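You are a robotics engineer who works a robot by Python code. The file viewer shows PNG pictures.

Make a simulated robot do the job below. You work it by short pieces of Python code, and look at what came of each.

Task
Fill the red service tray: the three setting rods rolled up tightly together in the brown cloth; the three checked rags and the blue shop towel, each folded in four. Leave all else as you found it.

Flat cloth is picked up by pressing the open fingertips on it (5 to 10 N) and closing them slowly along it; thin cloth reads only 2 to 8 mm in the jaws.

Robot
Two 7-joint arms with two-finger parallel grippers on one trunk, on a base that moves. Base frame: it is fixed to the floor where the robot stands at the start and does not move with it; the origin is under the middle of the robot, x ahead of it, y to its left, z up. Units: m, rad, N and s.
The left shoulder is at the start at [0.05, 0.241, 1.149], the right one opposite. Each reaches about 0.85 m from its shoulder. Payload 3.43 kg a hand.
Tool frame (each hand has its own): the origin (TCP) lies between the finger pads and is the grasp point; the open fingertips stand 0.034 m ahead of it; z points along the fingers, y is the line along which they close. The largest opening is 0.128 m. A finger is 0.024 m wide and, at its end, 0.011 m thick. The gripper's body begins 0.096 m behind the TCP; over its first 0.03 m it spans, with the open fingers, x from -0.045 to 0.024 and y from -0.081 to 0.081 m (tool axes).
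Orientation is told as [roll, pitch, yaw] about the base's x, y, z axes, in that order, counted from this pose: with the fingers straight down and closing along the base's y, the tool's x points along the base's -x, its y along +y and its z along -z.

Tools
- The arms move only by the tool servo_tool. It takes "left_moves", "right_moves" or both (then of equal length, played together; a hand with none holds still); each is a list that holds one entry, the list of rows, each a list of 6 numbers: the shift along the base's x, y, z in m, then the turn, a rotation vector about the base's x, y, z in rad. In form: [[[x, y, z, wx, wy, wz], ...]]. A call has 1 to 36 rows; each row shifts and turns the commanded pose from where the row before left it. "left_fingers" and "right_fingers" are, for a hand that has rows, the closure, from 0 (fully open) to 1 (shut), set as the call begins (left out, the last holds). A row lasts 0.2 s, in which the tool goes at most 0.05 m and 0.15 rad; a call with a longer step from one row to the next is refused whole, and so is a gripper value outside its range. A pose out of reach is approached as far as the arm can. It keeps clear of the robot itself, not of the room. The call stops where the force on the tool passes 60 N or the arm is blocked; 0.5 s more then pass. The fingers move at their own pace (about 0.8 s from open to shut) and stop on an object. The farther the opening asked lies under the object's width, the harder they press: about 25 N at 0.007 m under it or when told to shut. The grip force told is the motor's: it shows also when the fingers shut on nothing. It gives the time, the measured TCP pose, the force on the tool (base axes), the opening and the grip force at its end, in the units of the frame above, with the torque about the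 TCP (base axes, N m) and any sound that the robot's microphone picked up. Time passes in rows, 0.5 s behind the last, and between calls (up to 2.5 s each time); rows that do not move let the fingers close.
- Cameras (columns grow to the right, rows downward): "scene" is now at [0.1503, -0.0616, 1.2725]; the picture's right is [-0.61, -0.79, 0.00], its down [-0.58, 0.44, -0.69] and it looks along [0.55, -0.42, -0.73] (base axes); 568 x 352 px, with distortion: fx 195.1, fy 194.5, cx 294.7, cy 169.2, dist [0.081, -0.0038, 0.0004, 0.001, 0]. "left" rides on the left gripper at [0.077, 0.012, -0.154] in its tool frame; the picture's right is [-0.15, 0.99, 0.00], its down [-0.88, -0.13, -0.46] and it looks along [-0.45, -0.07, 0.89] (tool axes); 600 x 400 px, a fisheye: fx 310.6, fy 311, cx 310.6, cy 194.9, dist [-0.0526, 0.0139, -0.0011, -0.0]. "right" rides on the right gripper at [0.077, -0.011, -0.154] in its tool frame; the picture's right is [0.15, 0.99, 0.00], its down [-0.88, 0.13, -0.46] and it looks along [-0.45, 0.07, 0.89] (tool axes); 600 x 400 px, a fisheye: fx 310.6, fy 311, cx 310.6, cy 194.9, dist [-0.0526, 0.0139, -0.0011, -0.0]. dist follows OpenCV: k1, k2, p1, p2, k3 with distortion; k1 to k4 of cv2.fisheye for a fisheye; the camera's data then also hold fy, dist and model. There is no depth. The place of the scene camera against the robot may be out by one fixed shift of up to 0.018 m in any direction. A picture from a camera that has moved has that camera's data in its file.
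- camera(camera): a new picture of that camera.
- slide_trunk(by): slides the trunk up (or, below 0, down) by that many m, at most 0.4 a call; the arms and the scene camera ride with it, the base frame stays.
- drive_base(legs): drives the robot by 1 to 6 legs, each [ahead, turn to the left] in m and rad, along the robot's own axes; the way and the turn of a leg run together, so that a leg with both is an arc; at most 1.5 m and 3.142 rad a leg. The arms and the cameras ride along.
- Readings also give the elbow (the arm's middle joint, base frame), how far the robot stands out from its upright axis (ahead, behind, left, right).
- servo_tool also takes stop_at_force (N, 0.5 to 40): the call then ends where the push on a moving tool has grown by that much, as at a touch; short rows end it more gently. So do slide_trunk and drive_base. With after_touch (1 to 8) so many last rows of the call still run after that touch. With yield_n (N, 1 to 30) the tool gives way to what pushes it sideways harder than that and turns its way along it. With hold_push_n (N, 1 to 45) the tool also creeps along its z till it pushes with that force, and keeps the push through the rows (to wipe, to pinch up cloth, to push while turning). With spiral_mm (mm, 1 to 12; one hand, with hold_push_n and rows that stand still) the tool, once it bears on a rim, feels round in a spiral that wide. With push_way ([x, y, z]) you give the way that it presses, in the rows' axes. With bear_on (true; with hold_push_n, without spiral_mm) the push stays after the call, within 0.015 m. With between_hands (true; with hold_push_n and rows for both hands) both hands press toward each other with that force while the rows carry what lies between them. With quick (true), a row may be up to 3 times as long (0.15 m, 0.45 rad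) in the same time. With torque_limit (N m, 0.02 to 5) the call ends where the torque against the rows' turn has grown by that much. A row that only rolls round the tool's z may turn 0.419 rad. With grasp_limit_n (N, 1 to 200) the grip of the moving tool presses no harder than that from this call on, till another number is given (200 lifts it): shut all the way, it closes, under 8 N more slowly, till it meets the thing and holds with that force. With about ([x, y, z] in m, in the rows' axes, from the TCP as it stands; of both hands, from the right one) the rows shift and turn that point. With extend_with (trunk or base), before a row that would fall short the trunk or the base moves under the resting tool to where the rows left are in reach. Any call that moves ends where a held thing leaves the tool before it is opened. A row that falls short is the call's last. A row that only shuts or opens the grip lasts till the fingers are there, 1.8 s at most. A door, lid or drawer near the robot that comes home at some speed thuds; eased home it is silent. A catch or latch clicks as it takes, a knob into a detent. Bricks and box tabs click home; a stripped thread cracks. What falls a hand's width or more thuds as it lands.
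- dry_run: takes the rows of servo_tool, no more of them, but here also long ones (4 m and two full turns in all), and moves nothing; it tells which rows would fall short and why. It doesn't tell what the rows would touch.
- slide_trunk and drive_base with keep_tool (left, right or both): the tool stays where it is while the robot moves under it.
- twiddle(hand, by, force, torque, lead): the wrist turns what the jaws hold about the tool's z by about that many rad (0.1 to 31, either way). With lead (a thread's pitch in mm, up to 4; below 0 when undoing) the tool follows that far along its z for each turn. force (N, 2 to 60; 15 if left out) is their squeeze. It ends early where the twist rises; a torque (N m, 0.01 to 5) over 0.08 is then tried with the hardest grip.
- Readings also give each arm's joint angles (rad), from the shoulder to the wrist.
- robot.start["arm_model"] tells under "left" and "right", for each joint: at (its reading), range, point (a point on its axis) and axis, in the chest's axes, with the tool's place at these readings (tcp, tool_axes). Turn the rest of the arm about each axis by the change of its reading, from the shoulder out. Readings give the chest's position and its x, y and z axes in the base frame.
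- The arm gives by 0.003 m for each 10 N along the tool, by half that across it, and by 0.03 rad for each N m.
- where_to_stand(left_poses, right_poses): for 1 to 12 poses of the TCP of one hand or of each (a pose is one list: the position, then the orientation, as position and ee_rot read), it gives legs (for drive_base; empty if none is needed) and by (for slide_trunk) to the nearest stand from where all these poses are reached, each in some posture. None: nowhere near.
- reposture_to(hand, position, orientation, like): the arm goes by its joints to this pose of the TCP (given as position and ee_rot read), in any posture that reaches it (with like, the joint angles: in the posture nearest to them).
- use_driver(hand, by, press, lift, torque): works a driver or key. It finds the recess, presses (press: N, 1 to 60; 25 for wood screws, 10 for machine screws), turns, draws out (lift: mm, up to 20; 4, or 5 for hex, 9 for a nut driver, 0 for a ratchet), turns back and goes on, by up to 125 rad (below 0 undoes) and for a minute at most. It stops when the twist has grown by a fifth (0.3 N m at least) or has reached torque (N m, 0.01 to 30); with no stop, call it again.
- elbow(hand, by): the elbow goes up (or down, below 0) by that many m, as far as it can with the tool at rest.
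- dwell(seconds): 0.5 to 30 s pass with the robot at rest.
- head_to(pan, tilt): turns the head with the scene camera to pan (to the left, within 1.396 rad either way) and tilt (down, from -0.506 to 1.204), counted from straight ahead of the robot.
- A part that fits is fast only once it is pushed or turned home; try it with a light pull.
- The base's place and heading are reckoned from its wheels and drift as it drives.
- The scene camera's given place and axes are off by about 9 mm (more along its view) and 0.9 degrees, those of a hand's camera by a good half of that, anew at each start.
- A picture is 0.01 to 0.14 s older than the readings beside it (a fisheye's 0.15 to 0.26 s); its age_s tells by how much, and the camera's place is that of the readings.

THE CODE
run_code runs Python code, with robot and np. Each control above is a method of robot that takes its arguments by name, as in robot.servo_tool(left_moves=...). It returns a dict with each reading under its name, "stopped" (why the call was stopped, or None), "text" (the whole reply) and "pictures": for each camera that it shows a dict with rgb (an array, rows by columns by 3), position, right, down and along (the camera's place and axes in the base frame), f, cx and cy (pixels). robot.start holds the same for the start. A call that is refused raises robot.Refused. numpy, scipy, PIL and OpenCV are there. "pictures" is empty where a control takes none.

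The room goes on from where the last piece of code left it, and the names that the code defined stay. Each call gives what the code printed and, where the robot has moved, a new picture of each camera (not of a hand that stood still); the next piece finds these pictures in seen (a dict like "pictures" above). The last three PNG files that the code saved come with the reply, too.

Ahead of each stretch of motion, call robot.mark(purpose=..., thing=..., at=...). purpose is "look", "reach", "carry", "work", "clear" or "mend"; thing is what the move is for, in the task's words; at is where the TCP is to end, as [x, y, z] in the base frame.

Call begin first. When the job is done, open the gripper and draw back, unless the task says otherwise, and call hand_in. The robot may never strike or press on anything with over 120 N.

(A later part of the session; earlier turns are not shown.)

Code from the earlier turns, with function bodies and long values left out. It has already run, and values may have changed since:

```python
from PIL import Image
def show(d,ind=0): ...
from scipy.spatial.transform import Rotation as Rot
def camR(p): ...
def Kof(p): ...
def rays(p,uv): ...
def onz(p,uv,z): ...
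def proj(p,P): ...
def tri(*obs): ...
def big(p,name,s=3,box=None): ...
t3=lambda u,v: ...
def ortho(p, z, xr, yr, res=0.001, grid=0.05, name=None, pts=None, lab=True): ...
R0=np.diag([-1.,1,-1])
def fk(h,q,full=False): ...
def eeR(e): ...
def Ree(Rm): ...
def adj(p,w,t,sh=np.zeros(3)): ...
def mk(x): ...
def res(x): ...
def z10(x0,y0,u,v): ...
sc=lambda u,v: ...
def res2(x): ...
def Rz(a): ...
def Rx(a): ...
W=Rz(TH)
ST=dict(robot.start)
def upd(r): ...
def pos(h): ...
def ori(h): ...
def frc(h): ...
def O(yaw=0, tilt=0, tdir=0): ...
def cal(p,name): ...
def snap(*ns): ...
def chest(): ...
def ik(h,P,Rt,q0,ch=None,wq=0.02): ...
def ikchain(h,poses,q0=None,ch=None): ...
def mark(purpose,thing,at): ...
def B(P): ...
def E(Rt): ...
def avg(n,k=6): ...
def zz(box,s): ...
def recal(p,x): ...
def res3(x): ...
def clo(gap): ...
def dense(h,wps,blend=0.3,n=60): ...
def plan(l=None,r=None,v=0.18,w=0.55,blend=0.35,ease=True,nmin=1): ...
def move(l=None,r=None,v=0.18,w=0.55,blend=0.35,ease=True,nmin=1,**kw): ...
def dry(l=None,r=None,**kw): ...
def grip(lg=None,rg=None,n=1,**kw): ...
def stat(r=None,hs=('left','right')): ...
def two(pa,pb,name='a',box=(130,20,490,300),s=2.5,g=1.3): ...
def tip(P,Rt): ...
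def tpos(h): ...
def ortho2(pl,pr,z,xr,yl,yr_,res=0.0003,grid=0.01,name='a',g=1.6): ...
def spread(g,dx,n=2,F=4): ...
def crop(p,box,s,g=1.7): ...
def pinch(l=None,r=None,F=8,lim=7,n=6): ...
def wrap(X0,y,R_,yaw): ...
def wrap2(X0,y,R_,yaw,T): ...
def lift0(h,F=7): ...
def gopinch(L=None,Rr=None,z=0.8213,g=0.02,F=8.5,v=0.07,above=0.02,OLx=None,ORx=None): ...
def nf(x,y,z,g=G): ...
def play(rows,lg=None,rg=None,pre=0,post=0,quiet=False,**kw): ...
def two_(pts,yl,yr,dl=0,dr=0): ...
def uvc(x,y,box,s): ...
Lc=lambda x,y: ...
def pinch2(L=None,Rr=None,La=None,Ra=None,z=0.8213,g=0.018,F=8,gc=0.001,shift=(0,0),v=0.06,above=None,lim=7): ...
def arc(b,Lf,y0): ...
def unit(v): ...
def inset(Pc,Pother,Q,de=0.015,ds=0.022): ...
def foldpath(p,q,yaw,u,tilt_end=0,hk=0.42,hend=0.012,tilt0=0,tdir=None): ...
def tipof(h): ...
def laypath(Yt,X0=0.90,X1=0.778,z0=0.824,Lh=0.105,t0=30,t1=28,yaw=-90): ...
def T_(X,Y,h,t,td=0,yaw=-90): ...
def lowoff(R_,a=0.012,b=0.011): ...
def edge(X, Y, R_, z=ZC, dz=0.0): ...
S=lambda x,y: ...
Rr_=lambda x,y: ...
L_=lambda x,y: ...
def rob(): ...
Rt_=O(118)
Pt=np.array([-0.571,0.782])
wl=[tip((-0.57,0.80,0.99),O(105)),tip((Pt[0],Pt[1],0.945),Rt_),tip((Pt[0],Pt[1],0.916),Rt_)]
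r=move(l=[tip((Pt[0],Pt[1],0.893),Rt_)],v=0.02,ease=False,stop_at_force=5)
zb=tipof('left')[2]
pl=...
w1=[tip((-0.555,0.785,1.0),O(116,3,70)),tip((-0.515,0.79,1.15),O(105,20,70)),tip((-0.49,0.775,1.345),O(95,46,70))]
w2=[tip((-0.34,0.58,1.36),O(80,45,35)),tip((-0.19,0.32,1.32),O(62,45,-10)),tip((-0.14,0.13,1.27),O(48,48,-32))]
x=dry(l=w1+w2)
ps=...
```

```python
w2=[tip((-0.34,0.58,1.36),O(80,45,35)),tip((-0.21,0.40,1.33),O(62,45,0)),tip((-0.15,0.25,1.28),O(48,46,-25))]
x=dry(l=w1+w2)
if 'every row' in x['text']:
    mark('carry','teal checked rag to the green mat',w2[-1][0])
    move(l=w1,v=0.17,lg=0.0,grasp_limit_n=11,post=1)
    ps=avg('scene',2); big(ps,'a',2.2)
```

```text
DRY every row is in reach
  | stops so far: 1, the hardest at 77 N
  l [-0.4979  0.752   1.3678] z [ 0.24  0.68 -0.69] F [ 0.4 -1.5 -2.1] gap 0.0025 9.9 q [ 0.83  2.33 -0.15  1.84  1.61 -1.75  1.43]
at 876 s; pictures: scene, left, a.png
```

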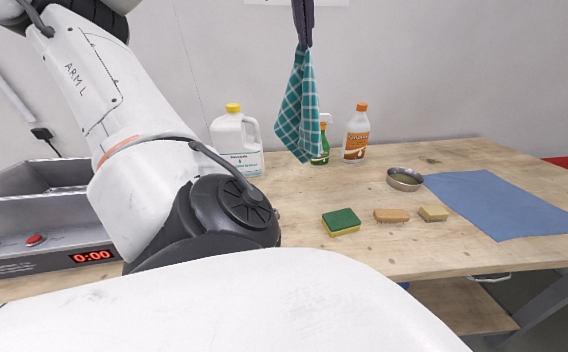

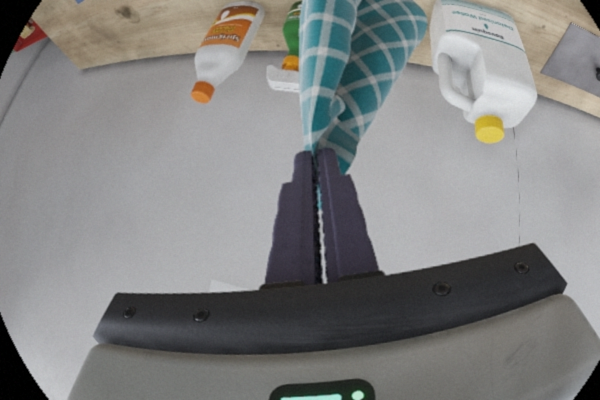

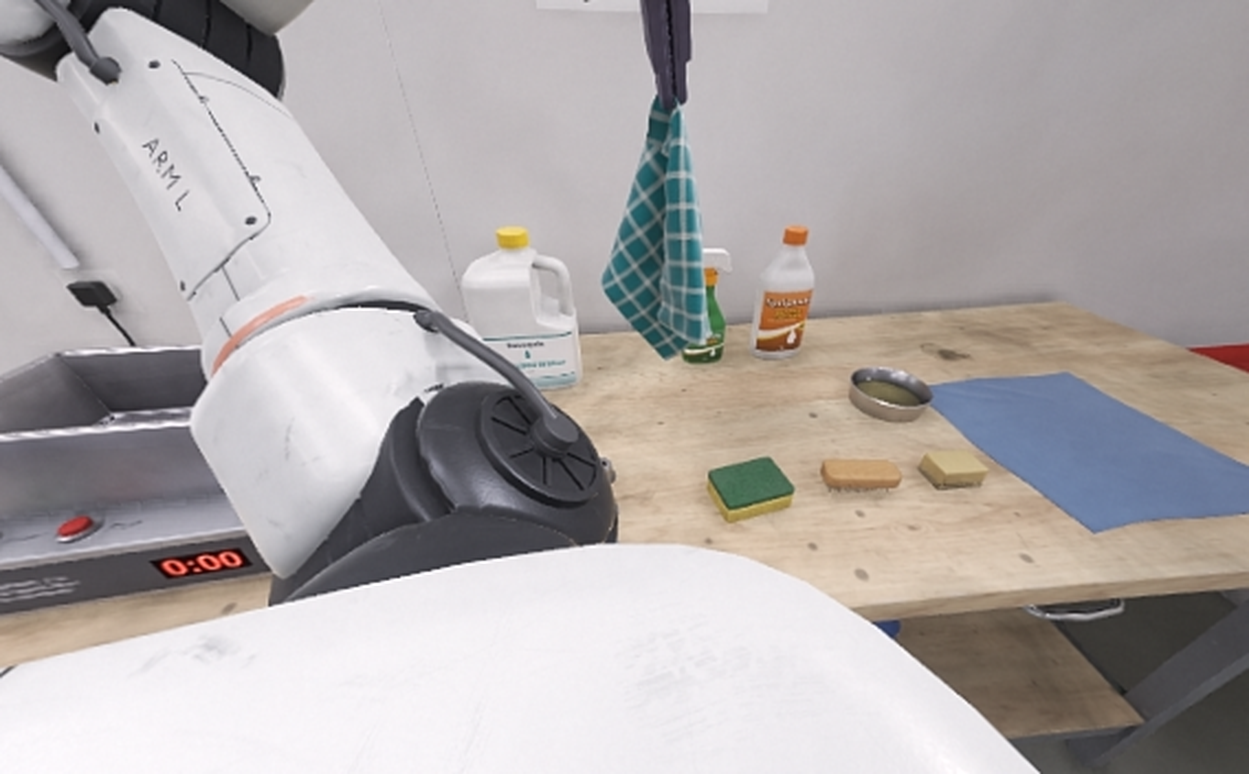

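```python
x=dry(l=w2)
if 'every row' in x['text']:
    move(l=w2,v=0.2,w=0.6)
    r=upd(robot.head_to(pan=0.05,tilt=0.62))
    mark('carry','teal checked rag to the green mat',(0.77,0.22,1.30))
    r=upd(robot.drive_base(legs=[[0.945,-0.06]])); stat(r); print(rob())
    ps=avg('scene',4); pl=avg('left',3); pr=avg('right',3)
    big(ps,'a',2.2); big(pl,'b',1.6)
```

```text
DRY every row is in reach
  | stops so far: 1, the hardest at 77 N
  l [-0.1724  0.2604  1.3043] z [ 0.65 -0.31 -0.7 ] F [-3.4  1.6  2.2] gap 0.0023 9.5 q [-0.52  2.5   1.07  1.77  2.   -0.94  1.83]
  | stops so far: 1, the hardest at 77 N
  l [0.773  0.254  1.3035] z [ 0.63 -0.35 -0.69] F [ 0.2 -0.4  1.1] gap 0.0023 8.8 q [-0.52  2.49  1.07  1.77  1.99 -0.93  1.83]
  r [ 0.6386 -0.054   1.0187] z [-0. -0. -1.] F [-1.5  1.8 -0.2] gap 0.0283 0.1 q [ 1.74  0.92 -1.61  2.08  1.7  -1.61 -0.42]
[ 0.2446  0.1542 -0.0072]
at 890 s; pictures: scene, right, left, a.png, b.png
```

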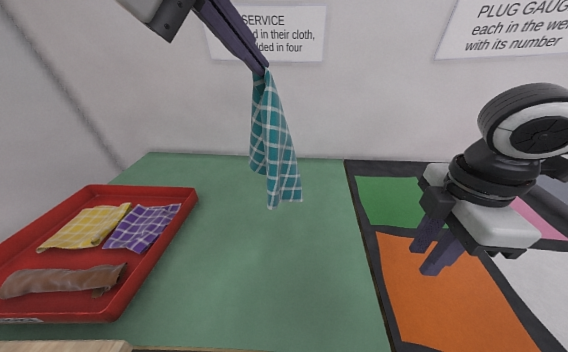

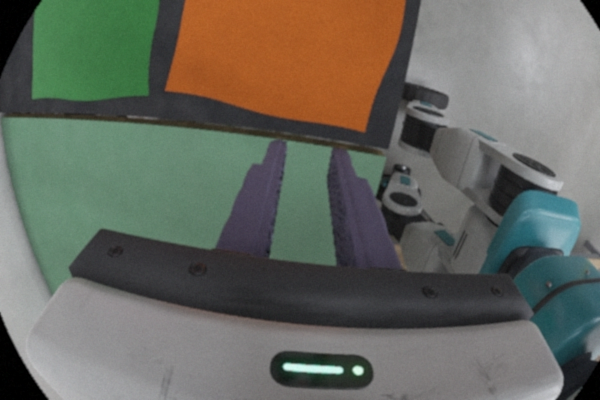

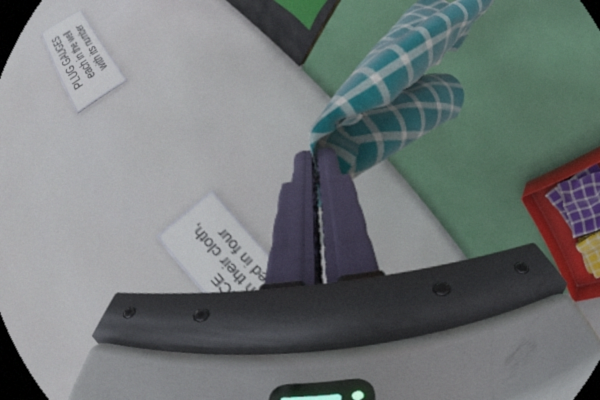

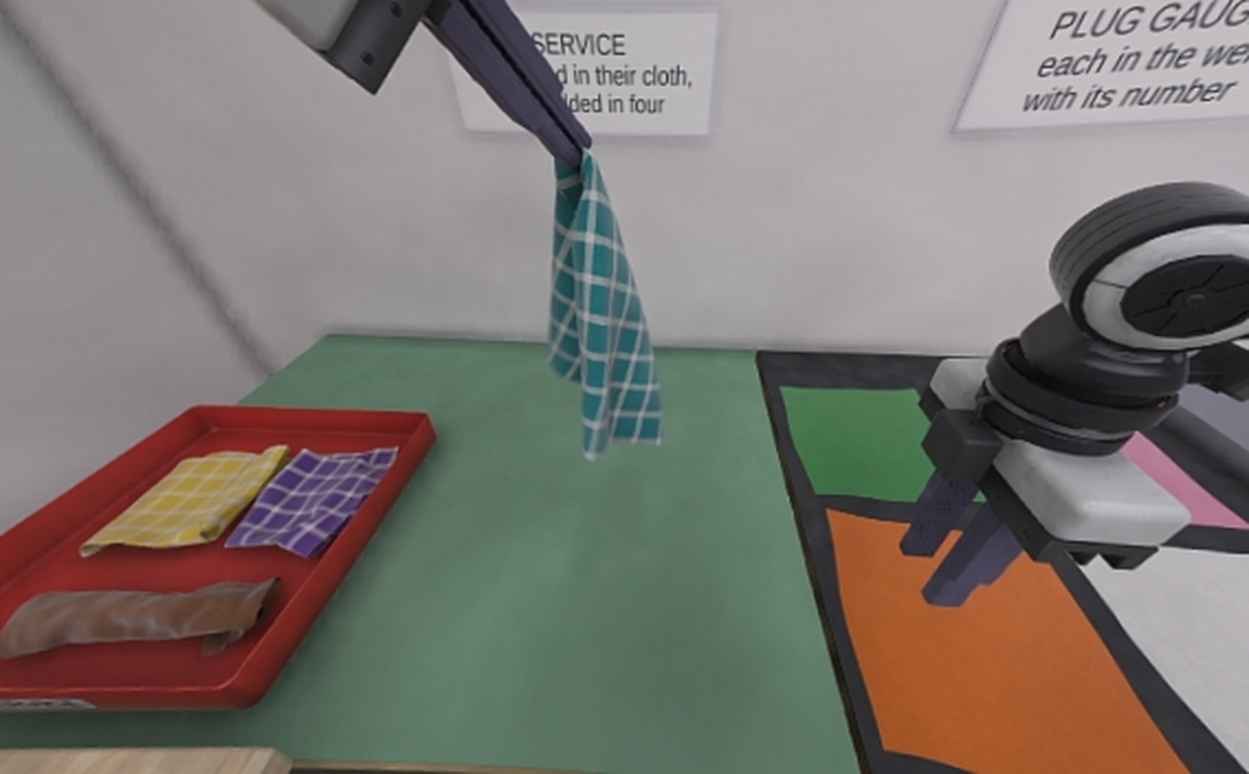

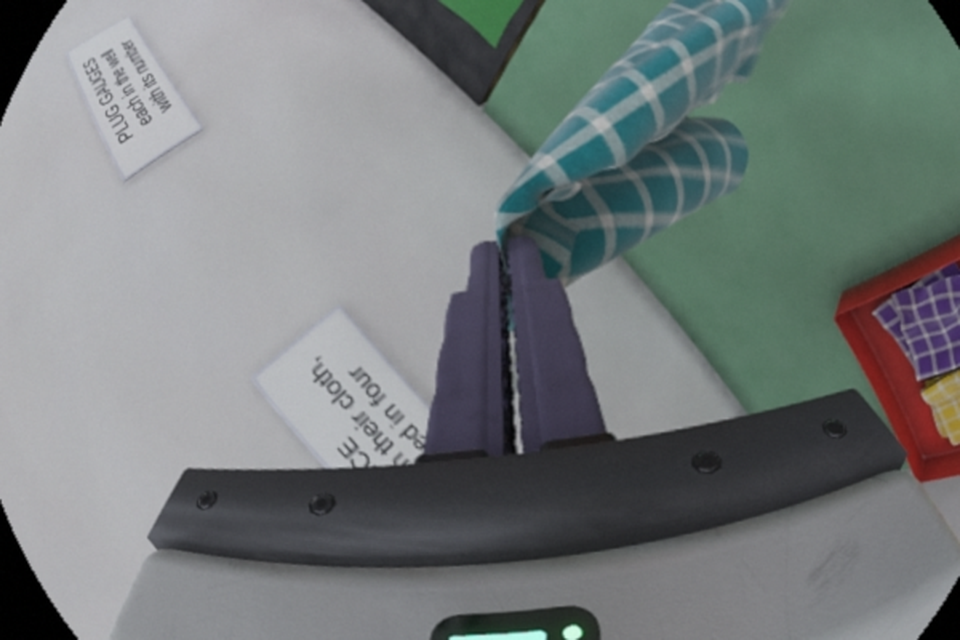

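```python
ps=avg('scene',12); pl=avg('left',6)
Image.fromarray(crop(ps,(230,55,330,220),6,1.4)).save('a.png'); Image.fromarray(crop(pl,(290,0,510,190),5,1.4)).save('b.png')
ortho(ps,0.8225,(0.48,1.0),(-0.1,0.95),0.001,0.05,'c')
print('elbow',W.T@np.array(ST['left_elbow']))
am=robot.start['arm_model']['left']; print(am if not isinstance(am,dict) else {k:(v if k!='joints' else [j['range'] for j in v]) for k,v in am.items()})
```

```text
elbow [0.4385 0.5706 1.428 ]
{'at': [1.94342, 0.04189, -1.45351, 1.52786, -1.20079, 1.71025, -1.60553], 'range': [[-1.15192, 2.96706], [-0.40143, 2.56563], [-2.56563, 2.56563], [0.03491, 2.51327], [-2.86234, 2.86234], [-2.00713, 2.00713], [-3.00197, 3.00197]], 'point': [[0.05, 0.1768, 0.0], [0.05, 0.2412, 0.0], [0.1365, 0.245, 0.0338], [0.3384, 0.2343, 0.1153], [0.3605, 0.141, 0.1358], [0.3678, -0.0609, 0.1643], [0.3678, -0.0609, 0.1093]], 'axis': [[0.0, -1.0, 0.0], [-0.3641, 0.0, 0.9314], [-0.9305, -0.0419, -0.3638], [0.3662, -0.1169, -0.9232], [-0.0361, 0.9895, -0.1396], [0.9993, 0.0364, 0.0], [0.0, 0.0006, 1.0]], 'slides': [False, False, False, False, False, False, False], 'tcp': [0.3678, -0.061, -0.0717], 'tool_axes': [[-1.0, -0.0017, 0.0], [-0.0017, 1.0, -0.0006], [0.0, -0.0006, -1.0]]}
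at 893 s; pictures: a.png, b.png, c.png
```

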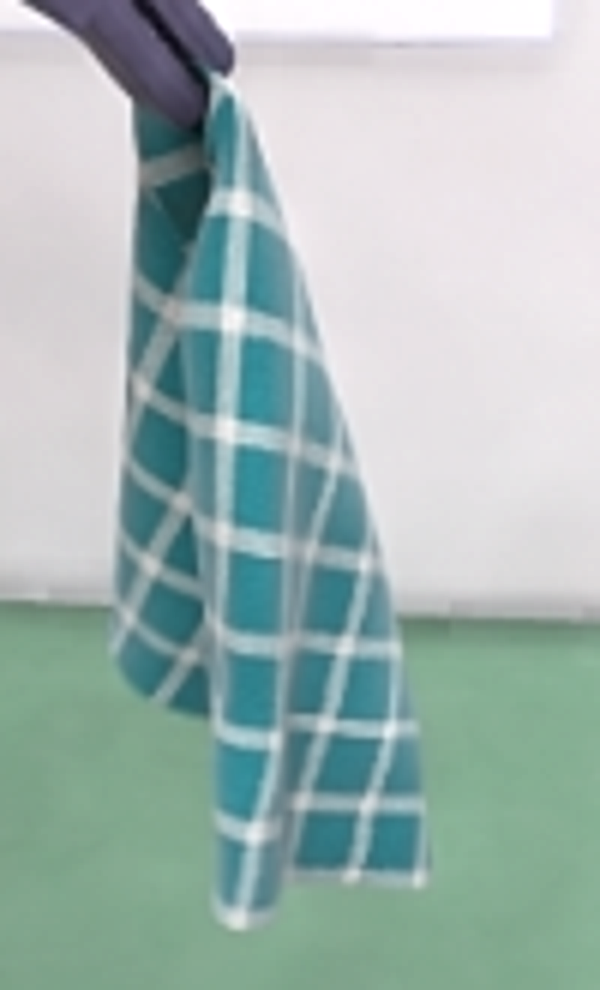

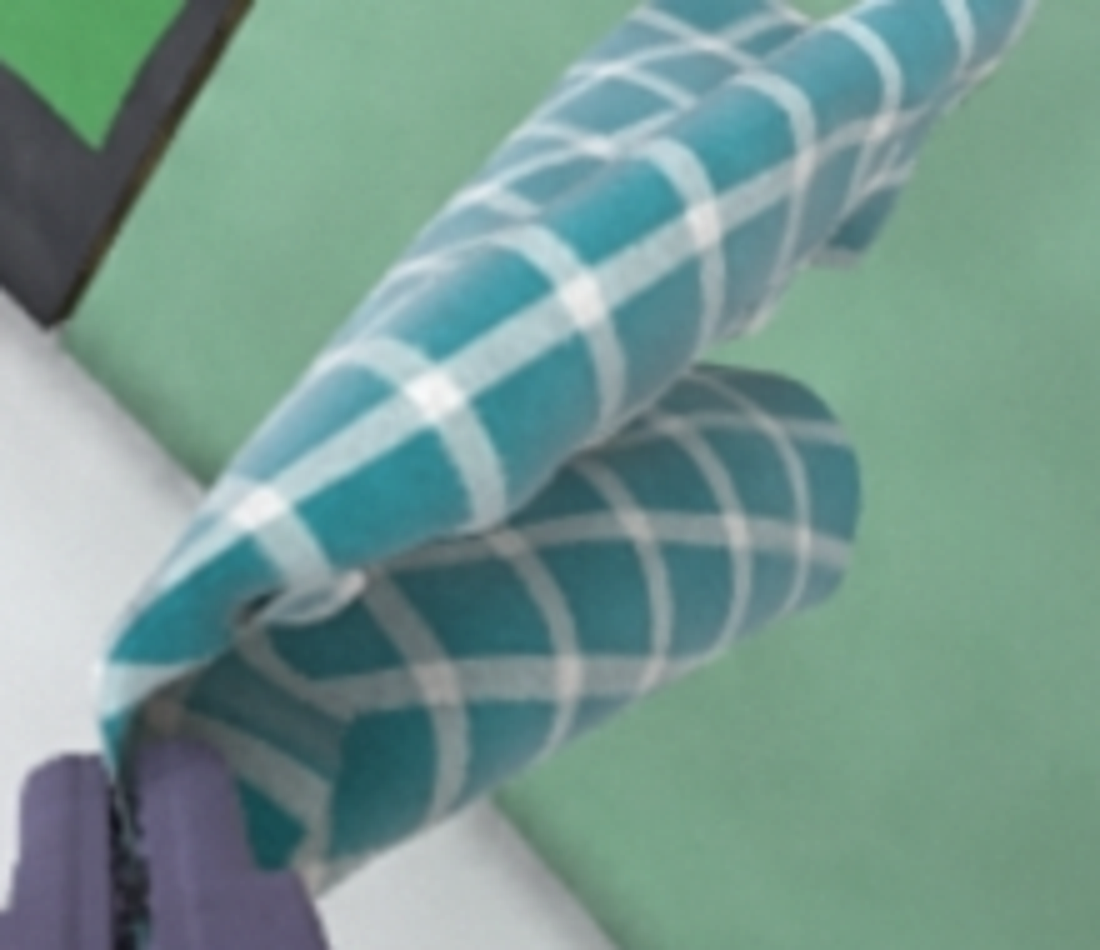

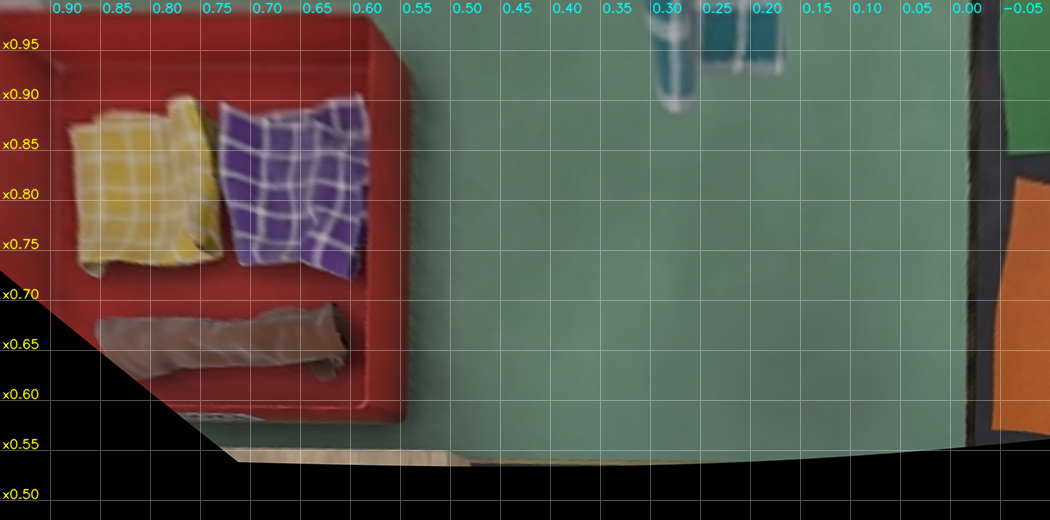

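```python
def laywps(y0=-22):
    return [tip((0.68,0.16,1.25),O(10,30,-35)),tip((0.60,0.085,1.205),O(y0,25,-45)),tip((0.612,0.115,1.165),O(y0,22,-45)),tip((0.655,0.215,1.07),O(y0,14,-40)),tip((0.70,0.32,0.95),O(y0,6,-20)),tip((0.725,0.375,0.875),O(y0,0,0)),tip((0.74,0.41,0.842),O(y0,0,0))]
wl=laywps()
wr=[tip((0.66,-0.10,0.99),O(90))]*len(wl)
x=dry(l=wl,r=wr); print(x['text'])
print(robot.reposture_to.__doc__)
```

```text
DRY left hand would fall short: row 4, 5, 6, 7, 8 (row 4: joint 2 at its end (1 is at the shoulder); short by 0.025 m and 0.122 rad; another posture of the arm reaches the last pose; with extend_with the robot looks for a place from which the rows are in reach)
left hand would fall short: row 4, 5, 6, 7, 8 (row 4: joint 2 at its end (1 is at the shoulder); short by 0.025 m and 0.122 rad; another posture of the arm reaches the last pose; with extend_with the robot looks for a place from which the rows are in reach)
None
at 893 s; pictures: scene
```

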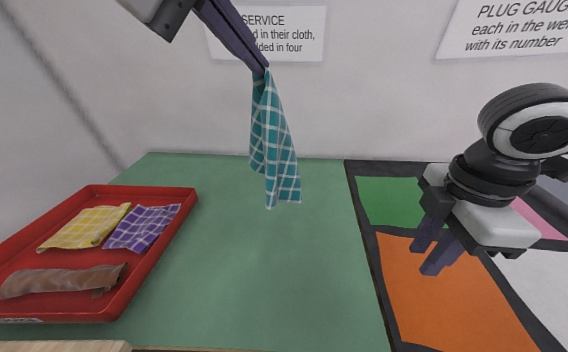

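```python
def ee_of(Rw):
    Rb=W@Rw; e=Rot.from_matrix(Rb@R0.T).as_euler('xyz'); assert np.allclose(eeR(e),Rb,atol=1e-6); return [float(v) for v in e]
P_,R_=tip((0.72,0.22,1.27),O(8,32,-28))
mark('carry','teal checked rag to the green mat',P_)
try:
    r=upd(robot.reposture_to(hand='left',position=[float(v) for v in W@P_],orientation=ee_of(R_),like=[2.1,0.5,-1.3,1.9,1.7,-1.6,0.5])); stat(r)
except robot.Refused as e: print('refused',e)
wl=laywps()[1:]
x=dry(l=wl,r=[tip((0.66,-0.10,0.99),O(90))]*len(wl))
```

```text
refused it found no way there; nothing moved
DRY left hand would fall short: row 5, 6, 7, 8 (row 5: joint 2 at its end (1 is at the shoulder); short by 0.02 m and 0.087 rad; another posture of the arm reaches the last pose; with extend_with the robot looks for a place from which the rows are in reach)
at 893 s; pictures: scene
```

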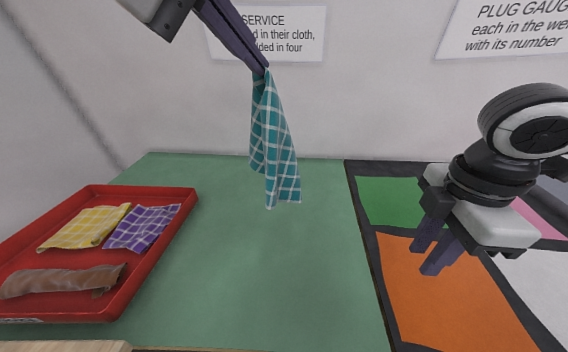

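```python
AM=robot.start['arm_model']
def fk(h,q):
    am=AM[h]; T=np.eye(4); pts=[]
    for i in range(7):
        a=np.array(am['axis'][i]); a=a/np.linalg.norm(a); p=np.array(am['point'][i]); Rm=Rot.from_rotvec(a*(q[i]-am['at'][i])).as_matrix()
        pts.append(T[:3,:3]@p+T[:3,3]); M=np.eye(4); M[:3,:3]=Rm; M[:3,3]=p-Rm@p; T=T@M
    C=np.array(ST['chest axes']).T; c0=np.array(ST['chest position'])
    P=W.T@(C@(T[:3,:3]@np.array(am['tcp'])+T[:3,3])+c0); Rm=W.T@C@T[:3,:3]@np.array(am['tool_axes']).T
    return P,Rm,[W.T@(C@p+c0) for p in pts]
q0=np.array(ST['left_joint angles']); print(fk('left',q0)[0],pos('left'))
from scipy.optimize import least_squares
def ik(h,P,Rm,like,wl=0.02):
    lo,hi=np.array(AM[h]['range']).T
    def f(q):
        p,r,_=fk(h,q); return np.r_[(p-P)*10,Rot.from_matrix(r@Rm.T).as_rotvec()*3,wl*(q-like)]
    s=least_squares(f,np.clip(like,lo+.02,hi-.02),bounds=(lo+.01,hi-.01)); return s.x,np.abs(f(s.x)[:6]).max()
for tp,o in [((0.62,0.30,1.25),O(0,40,-70)),((0.62,0.40,1.25),O(0,40,-70)),((0.60,0.35,1.25),O(10,50,-80)),((0.70,0.45,1.27),O(20,40,-50)),((0.55,0.3,1.25),O(20,50,-85))]:
    P_,R_=tip(tp,o)
    for like in ([1.5,1.2,-1.0,1.9,1.9,-1.3,0.8],[0.5,1.45,0.0,1.9,2.0,-1.0,1.5]):
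        q1,e=ik('left',P_,R_,np.array(like)); path=np.array([fk('left',q0+(q1-q0)*s)[0] for s in np.linspace(0,1,21)])
        d_=unit(P_-path[0]); off=np.linalg.norm(np.cross(path-path[0],d_),axis=1).max()
        print(tp,np.round(q1,2),round(e,3),'off',round(off,3),'min',np.round(path.min(0),2),'max',np.round(path.max(0),2))
```

```text
[0.7732 0.2542 1.303 ] [0.773  0.254  1.3035]
(0.62, 0.3, 1.25) [ 1.8   1.08 -0.92  2.    2.17 -1.56  1.18] 0.0 off 0.237 min [0.61 0.25 1.28] max [0.77 0.54 1.36]
(0.62, 0.3, 1.25) [ 1.48  0.86 -0.46  2.    2.   -1.82  1.32] 0.0 off 0.231 min [0.61 0.25 1.27] max [0.77 0.54 1.35]
(0.62, 0.4, 1.25) [ 1.72  1.3  -0.85  1.87  2.25 -1.72  0.9 ] 0.0 off 0.157 min [0.61 0.25 1.27] max [0.77 0.56 1.36]
(0.62, 0.4, 1.25) [ 0.07  1.95  0.5   1.87  2.59 -1.41  0.56] 0.0 off 0.042 min [0.61 0.25 1.28] max [0.77 0.42 1.3 ]
(0.6, 0.35, 1.25) [ 1.63  1.35 -0.86  1.96  2.41 -1.5   1.09] 0.0 off 0.182 min [0.6  0.25 1.27] max [0.77 0.53 1.35]
(0.6, 0.35, 1.25) [ 1.19  1.1  -0.24  1.96  2.24 -1.72  1.29] 0.0 off 0.169 min [0.6  0.25 1.27] max [0.77 0.51 1.35]
(0.7, 0.45, 1.27) [ 1.8   1.22 -0.91  1.7   1.99 -1.73  1.06] 0.0 off 0.102 min [0.67 0.25 1.28] max [0.78 0.62 1.38]
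(0.7, 0.45, 1.27) [-0.02  2.05  0.51  1.7   2.47 -1.31  0.74] 0.0 off 0.028 min [0.69 0.25 1.3 ] max [0.77 0.47 1.31]
(0.55, 0.3, 1.25) [ 1.7   1.32 -0.87  2.12  2.48 -1.42  1.46] 0.0 off 0.205 min [0.55 0.25 1.27] max [0.77 0.5  1.35]
(0.55, 0.3, 1.25) [ 1.26  1.08 -0.29  2.12  2.31 -1.62  1.67] 0.0 off 0.19 min [0.55 0.25 1.27] max [0.77 0.48 1.34]
at 893 s; pictures: none, as the robot has not moved
```

```python
P_,R_=tip((0.62,0.385,1.26),O(0,40,-70))
mark('carry','teal checked rag to the green mat',P_)
try:
    r=upd(robot.reposture_to(hand='left',position=[float(v) for v in W@P_],orientation=ee_of(R_),like=[1.65,1.15,-0.75,1.9,2.15,-1.7,1.0])); stat(r)
    wl=[tip((0.605,0.22,1.24),O(-12,32,-60))]+laywps()[1:]
    wr=[tip((0.66,-0.12,0.99),O(90))]*len(wl)
    x=dry(l=wl,r=wr)
except robot.Refused as e: print('refused',e)
```

```text
refused it found no way there; nothing moved
at 893 s; pictures: scene
```

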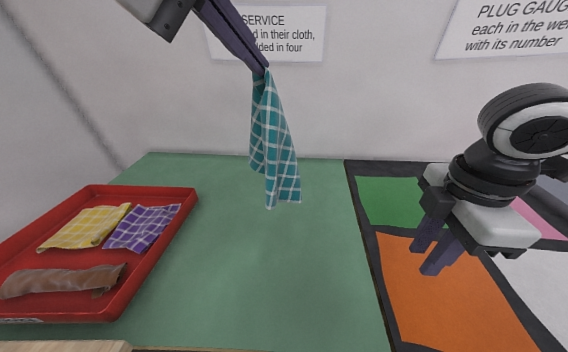

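```python
done=False
for tp,o in [((0.68,0.44,1.27),O(15,40,-55)),((0.66,0.48,1.28),O(25,45,-60)),((0.64,0.52,1.30),O(35,45,-50))]:
    P_,R_=tip(tp,o)
    q1,e=ik('left',P_,R_,np.array([1.0,1.3,-0.3,1.8,2.1,-1.5,1.2])); path=np.array([fk('left',q0+(q1-q0)*s)[0] for s in np.linspace(0,1,21)])
    d_=unit(P_-path[0]); off=np.linalg.norm(np.cross(path-path[0],d_),axis=1).max(); print(tp,np.round(q1,2),round(e,4),round(off,3),np.round(path.max(0),2))
    if q1[1]>1.45: continue
    mark('carry','teal checked rag to the green mat',P_)
    try:
        r=upd(robot.reposture_to(hand='left',position=[float(v) for v in W@P_],orientation=ee_of(R_),like=[float(v) for v in q1])); stat(r); done=True; break
    except robot.Refused as e: print('refused',e)
```

```text
(0.68, 0.44, 1.27) [ 1.49  1.08 -0.45  1.72  1.92 -1.93  1.1 ] 0.0002 0.109 [0.78 0.6  1.37]
refused it found no way there; nothing moved
(0.66, 0.48, 1.28) [ 1.41  1.21 -0.35  1.64  2.05 -1.92  1.17] 0.0002 0.104 [0.77 0.6  1.38]
  | stops so far: 1, the hardest at 77 N
  l [0.6474 0.5005 1.3042] z [ 0.35 -0.61 -0.7 ] F [ 2.9 -0.9  2.4] gap 0.0023 9.3 q [ 0.2   1.96  0.3   1.64  2.6  -1.44  0.73]
  r [ 0.6377 -0.054   1.0187] z [-0. -0. -1.] F [ 0.1  1.8 -0.3] gap 0.0283 0.1 q [ 1.74  0.92 -1.61  2.08  1.7  -1.61 -0.42]
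at 896 s; pictures: scene, left
```

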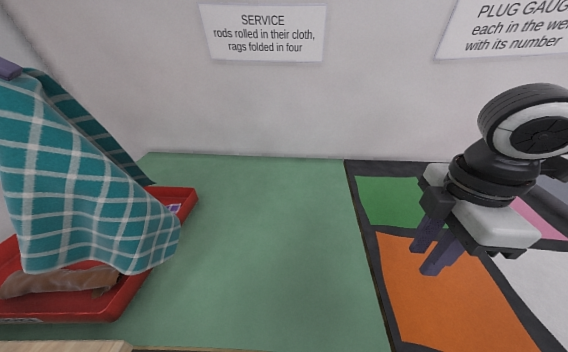

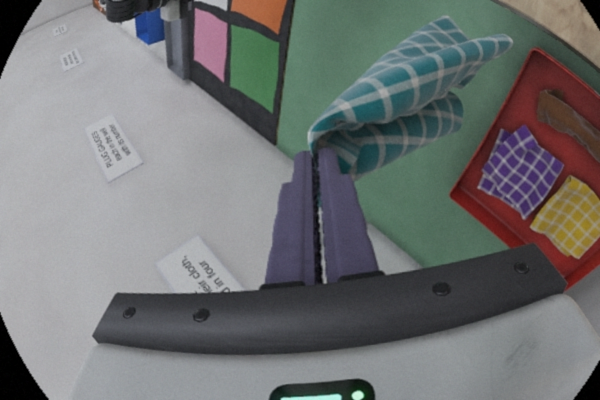

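```python
q0=np.array(ST['left_joint angles'])
wl=[tip((0.605,0.25,1.25),O(-10,32,-60))]+laywps()[1:]
x=dry(l=wl,r=[tip((0.66,-0.12,0.99),O(90))]*len(wl))
for tp,o in [((0.60,0.12,1.22),O(-20,25,-45)),((0.61,0.20,1.24),O(-15,30,-55)),((0.62,0.28,1.25),O(-5,35,-60)),((0.62,0.35,1.26),O(5,40,-65))]:
    P_,R_=tip(tp,o)
    q1,e=ik('left',P_,R_,np.array([1.9,0.6,-1.2,2.0,2.0,-1.5,0.9])); path=np.array([fk('left',q0+(q1-q0)*s)[0] for s in np.linspace(0,1,21)])
    d_=unit(P_-path[0]); off=np.linalg.norm(np.cross(path-path[0],d_),axis=1).max(); print(tp,np.round(q1,2),round(e,4),round(off,3),np.round(path.min(0),2),np.round(path.max(0),2))
```

```text
DRY left hand would fall short: row 8, 9 (row 8: joint 2 at its end (1 is at the shoulder); short by 0.041 m and 0.07 rad; another posture of the arm reaches the last pose; with extend_with the robot looks for a place from which the rows are in reach)
(0.6, 0.12, 1.22) [ 2.15  0.36 -1.27  1.89  1.93 -1.55  1.33] 0.0001 0.055 [0.59 0.13 1.25] [0.67 0.52 1.3 ]
(0.61, 0.2, 1.24) [ 2.08  0.69 -1.17  2.01  2.01 -1.55  1.25] 0.0001 0.042 [0.6  0.21 1.26] [0.65 0.52 1.3 ]
(0.62, 0.28, 1.25) [ 2.01  0.99 -1.1   2.03  2.1  -1.56  1.19] 0.0001 0.037 [0.61 0.3  1.26] [0.65 0.52 1.3 ]
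(0.62, 0.35, 1.26) [ 1.96  1.23 -1.07  1.97  2.23 -1.59  1.11] 0.0001 0.036 [0.61 0.37 1.27] [0.65 0.52 1.3 ]
at 898 s; pictures: scene
```

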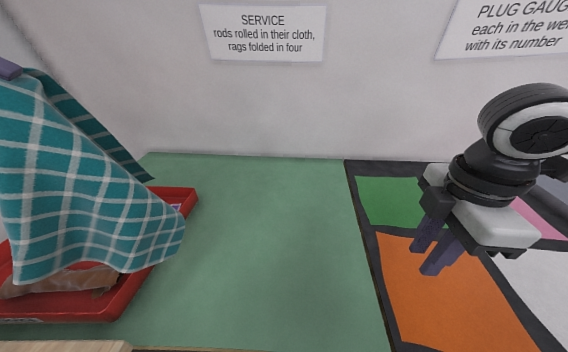

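```python
P_,R_=tip((0.605,0.16,1.24),O(-18,28,-50))
q1,e=ik('left',P_,R_,np.array([1.9,0.6,-1.2,2.0,2.0,-1.5,0.9]))
mark('carry','teal checked rag to the green mat',P_)
try:
    r=upd(robot.reposture_to(hand='left',position=[float(v) for v in W@P_],orientation=ee_of(R_),like=[float(v) for v in q1])); stat(r)
    wl=laywps()[1:]; wr=[tip((0.66,-0.12,0.99),O(90))]*len(wl)
    x=dry(l=wl,r=wr)
    r=upd(robot.head_to(pan=0.05,tilt=0.72))
    ps=avg('scene',2); big(ps,'a',2.2)
except robot.Refused as e: print('refused',e)
```

```text
refused it found no way there; nothing moved
at 898 s; pictures: scene
```

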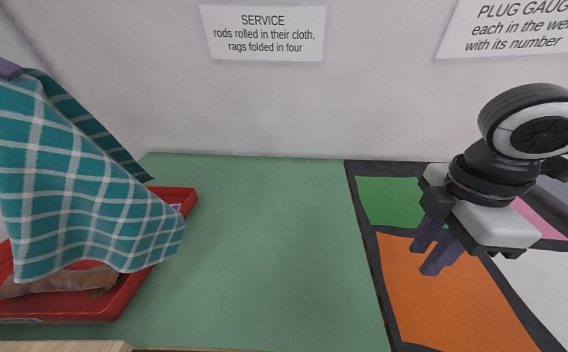

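```python
done=False
for tp,o in [((0.64,0.20,1.28),O(25,45,-60)),((0.66,0.22,1.28),O(0,35,-55)),((0.65,0.28,1.28),O(25,45,-60)),((0.66,0.35,1.28),O(25,45,-60))]:
    P_,R_=tip(tp,o)
    q1,e=ik('left',P_,R_,np.array([1.8,0.8,-1.0,1.9,2.0,-1.5,1.2])); print(tp,np.round(q1,2),round(e,4))
    mark('carry','teal checked rag to the green mat',P_)
    try:
        r=upd(robot.reposture_to(hand='left',position=[float(v) for v in W@P_],orientation=ee_of(R_),like=[float(v) for v in q1])); stat(r); done=True; break
    except robot.Refused as e: print('refused',e)
```

```text
(0.64, 0.2, 1.28) [ 1.94  0.81 -1.02  2.02  1.94 -1.41  1.86] 0.0001
refused it found no way there; nothing moved
(0.66, 0.22, 1.28) [ 1.99  0.7  -1.05  1.84  1.93 -1.63  1.36] 0.0
refused it found no way there; nothing moved
(0.65, 0.28, 1.28) [ 1.87  1.03 -0.96  1.99  2.05 -1.48  1.64] 0.0001
refused it found no way there; nothing moved
(0.66, 0.35, 1.28) [ 1.83  1.17 -0.93  1.89  2.12 -1.56  1.42] 0.0001
refused it found no way there; nothing moved
at 899 s; pictures: scene
```

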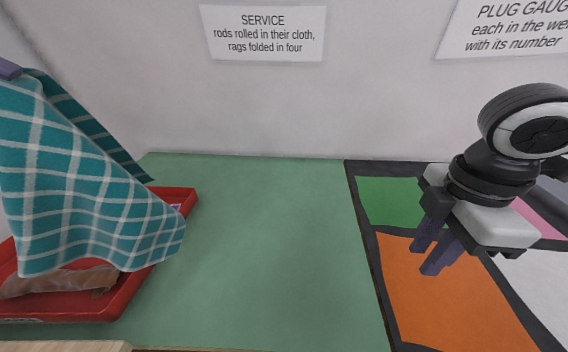

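```python
def dryq(l=None,r=None):
    rows=plan(l,r,v=0.24,w=0.7,ease=False); n=len(next(iter(rows.values())))
    x=robot.dry_run(**{h+'_moves':[R_[:36].tolist()] for h,R_ in rows.items()}); return n,x['text']
probe=[tip((0.605,0.22,1.24),O(-12,32,-60)),tip((0.60,0.085,1.205),O(-22,25,-45))]
for tp,o in [((0.66,0.48,1.24),O(25,62,-55)),((0.64,0.48,1.23),O(25,75,-55)),((0.64,0.44,1.22),O(20,75,-70)),((0.62,0.44,1.22),O(20,85,-70)),((0.60,0.42,1.22),O(10,65,-75)),((0.66,0.50,1.22),O(35,85,-45)),((0.60,0.40,1.22),O(10,88,-75))]:
    mid=tip((0.61,0.30,1.22),o)
    print(tp,dryq(l=[tip(tp,o)]+probe)[1][:110]); print('   ',dryq(l=[tip(tp,o),mid]+probe[1:])[1][:110])
```

```text
(0.66, 0.48, 1.24) every row is in reach
    every row is in reach
(0.64, 0.48, 1.23) every row is in reach
    every row is in reach
(0.64, 0.44, 1.22) every row is in reach
    every row is in reach
(0.62, 0.44, 1.22) every row is in reach
    every row is in reach
(0.6, 0.42, 1.22) every row is in reach
    every row is in reach
(0.66, 0.5, 1.22) every row is in reach
    left hand would fall short: row 8, 9, 10 (row 8: joint 4 at its end (1 is at the shoulder); short by 0.05 m an
(0.6, 0.4, 1.22) every row is in reach
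    every row is in reach
at 901 s; pictures: scene
```

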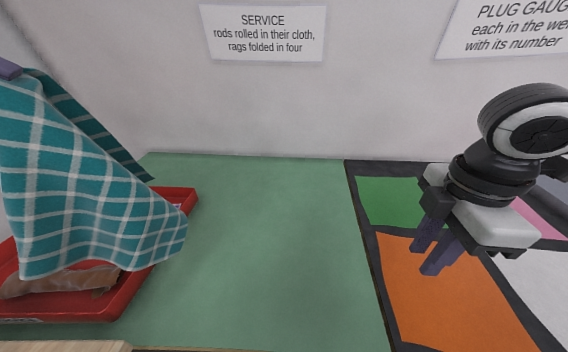

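```python
wl=[tip((0.63,0.45,1.24),O(20,64,-62)),tip((0.605,0.24,1.24),O(-10,36,-60)),tip((0.60,0.10,1.225),O(-22,25,-45))]
n,t=dryq(l=wl); print(n,t)
if 'every row' in t:
    mark('carry','teal checked rag to the green mat',wl[-1][0])
    move(l=wl,v=0.16,w=0.55,post=2)
    ps=avg('scene',2); big(ps,'a',2.2)
    print(dryq(l=laywps()[2:]))
```

```text
10 every row is in reach
  | stops so far: 1, the hardest at 77 N
  l [0.5899 0.1104 1.2557] z [ 0.3  -0.3  -0.91] F [ 1.2 -0.4  0.8] gap 0.0023 9.5 q [ 2.    0.23 -1.09  1.84  1.79 -1.72  1.35]
(11, 'every row is in reach')
at 905 s; pictures: scene, left, a.png
```

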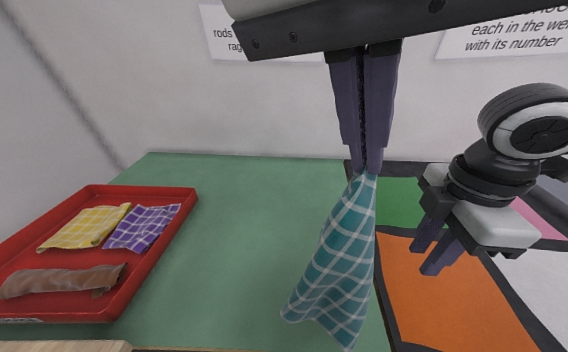

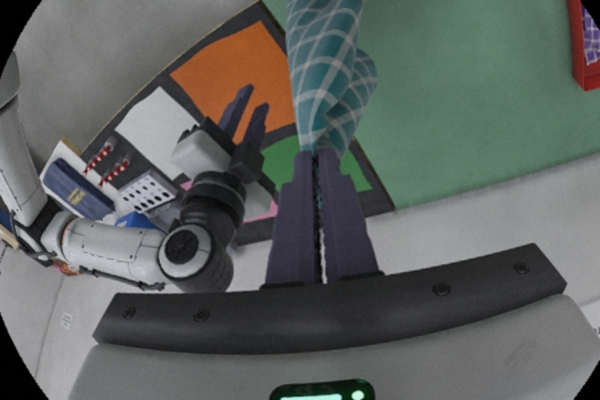

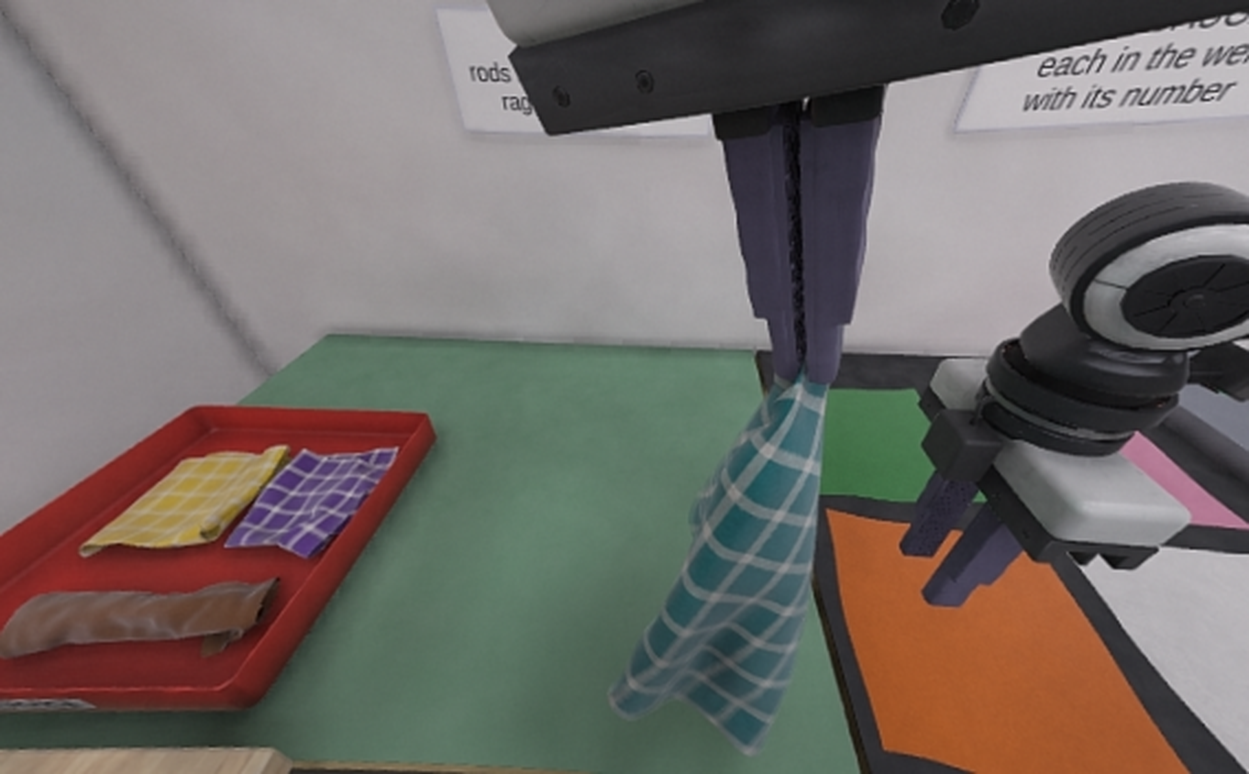

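```python
y0=-22
wl=[tip((0.607,0.11,1.185),O(y0,23,-45)),tip((0.635,0.17,1.13),O(y0,18,-45)),tip((0.675,0.265,1.04),O(y0,10,-40)),tip((0.71,0.355,0.935),O(y0,4,-20)),tip((0.73,0.405,0.87),O(y0,0,0)),tip((0.742,0.435,0.842),O(y0,0,0))]
n,t=dryq(l=wl); print(n,t)
if 'every row' in t:
    mark('work','teal checked rag (spread it)',wl[-1][0])
    move(l=wl,v=0.15,blend=0.4,post=1)
    r=upd(robot.head_to(pan=0.05,tilt=0.72))
    ps=avg('scene',10); pl=avg('left',4); pr=avg('right',4)
    ortho(ps,0.826,(0.52,0.92),(0.03,0.50),0.0005,0.05,'a'); big(pl,'b',1.6)
```

```text
11 every row is in reach
  | stops so far: 1, the hardest at 77 N
  l [0.7422 0.4354 0.8763] z [-0.  0. -1.] F [ 1.2 -2.2  0.1] gap 0.0023 9.2 q [ 1.31  0.87 -1.51  1.6   1.4  -1.44  0.36]
at 913 s; pictures: scene, left, a.png, b.png
```

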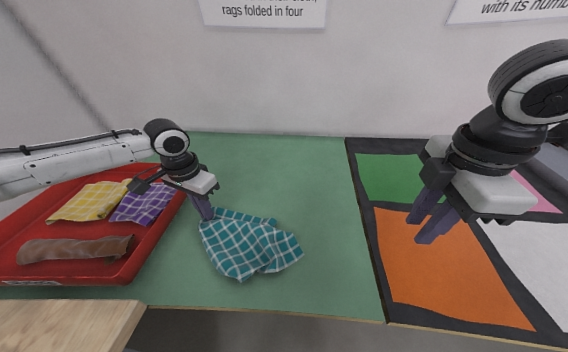

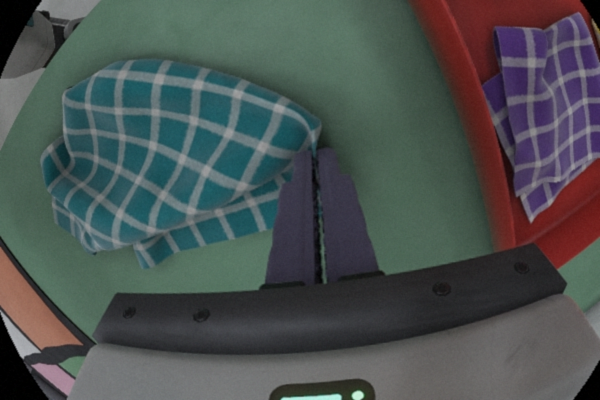

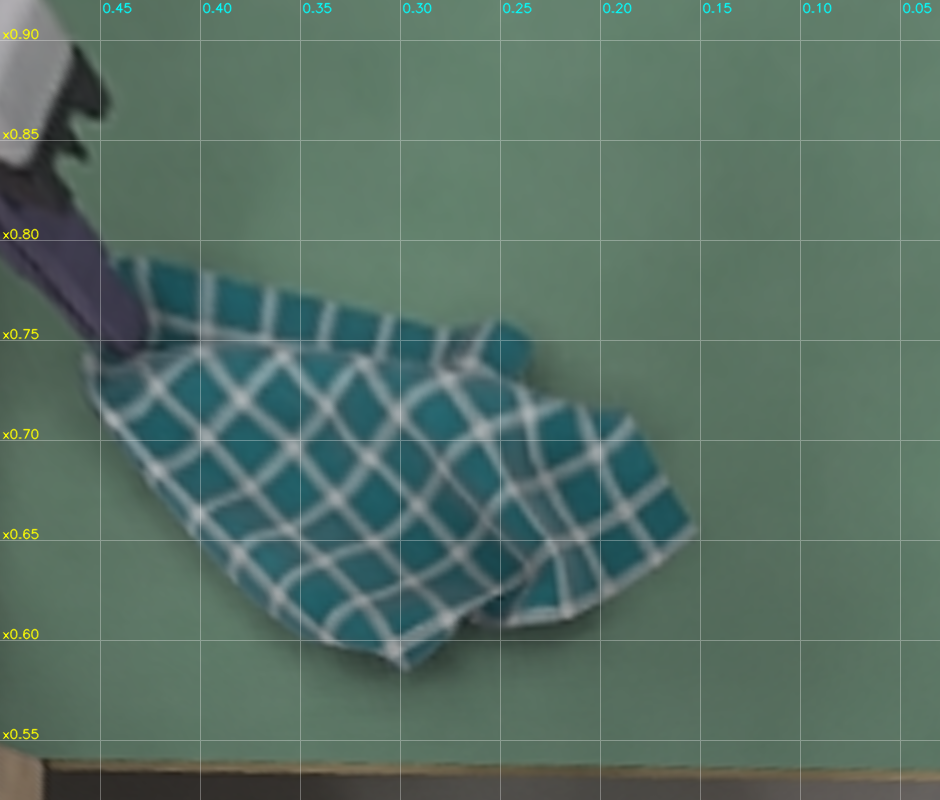

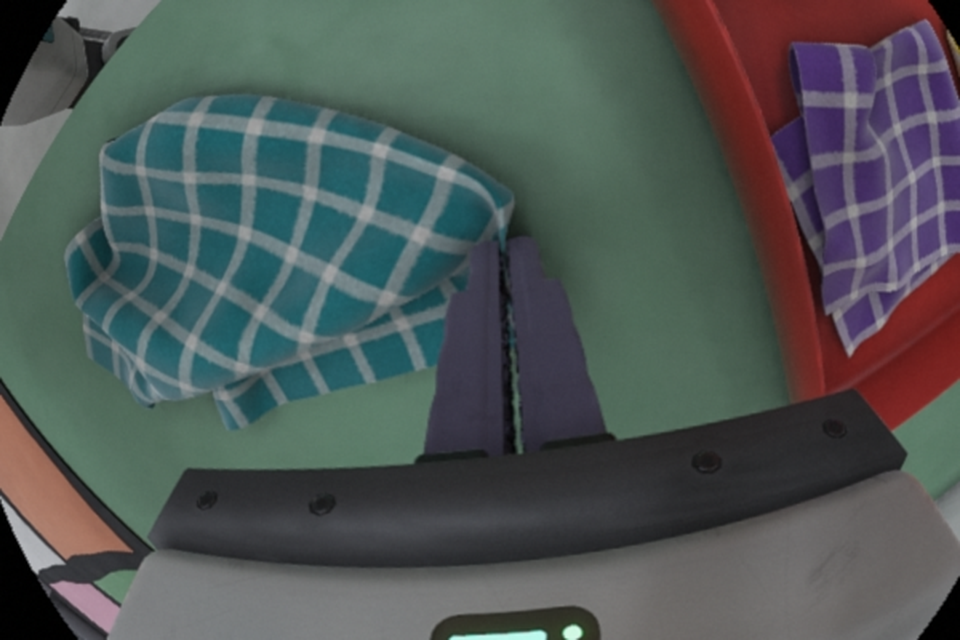

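```python
wr=[tip((0.70,0.10,0.96),O(100,5,36)),tip((0.755,0.25,0.895),O(115,10,36))]
n,t=dryq(r=wr); print(n,t)
if 'every row' in t:
    mark('reach','teal checked rag (second corner)',wr[-1][0])
    move(r=wr,v=0.16,rg=0.036)
    ps=avg('scene',8); pl=avg('left',6); pr=avg('right',6)
    ortho2(pl,pr,0.826,(0.66,0.82),(0.17,0.35),(0.17,0.35),0.0003,0.01,'a',1.5)
    Image.fromarray(crop(pr,(200,20,460,220),4.5,1.5)).save('b.png')
```

```text
7 every row is in reach
  | stops so far: 1, the hardest at 77 N
  r [0.7515 0.2463 0.9286] z [ 0.14  0.1  -0.98] F [-0.7  0.3 -0.3] gap 0.0363 0.0 q [ 1.53 -0.04 -1.68  1.22  1.46 -1.32 -0.73]
at 917 s; pictures: scene, right, a.png, b.png
```

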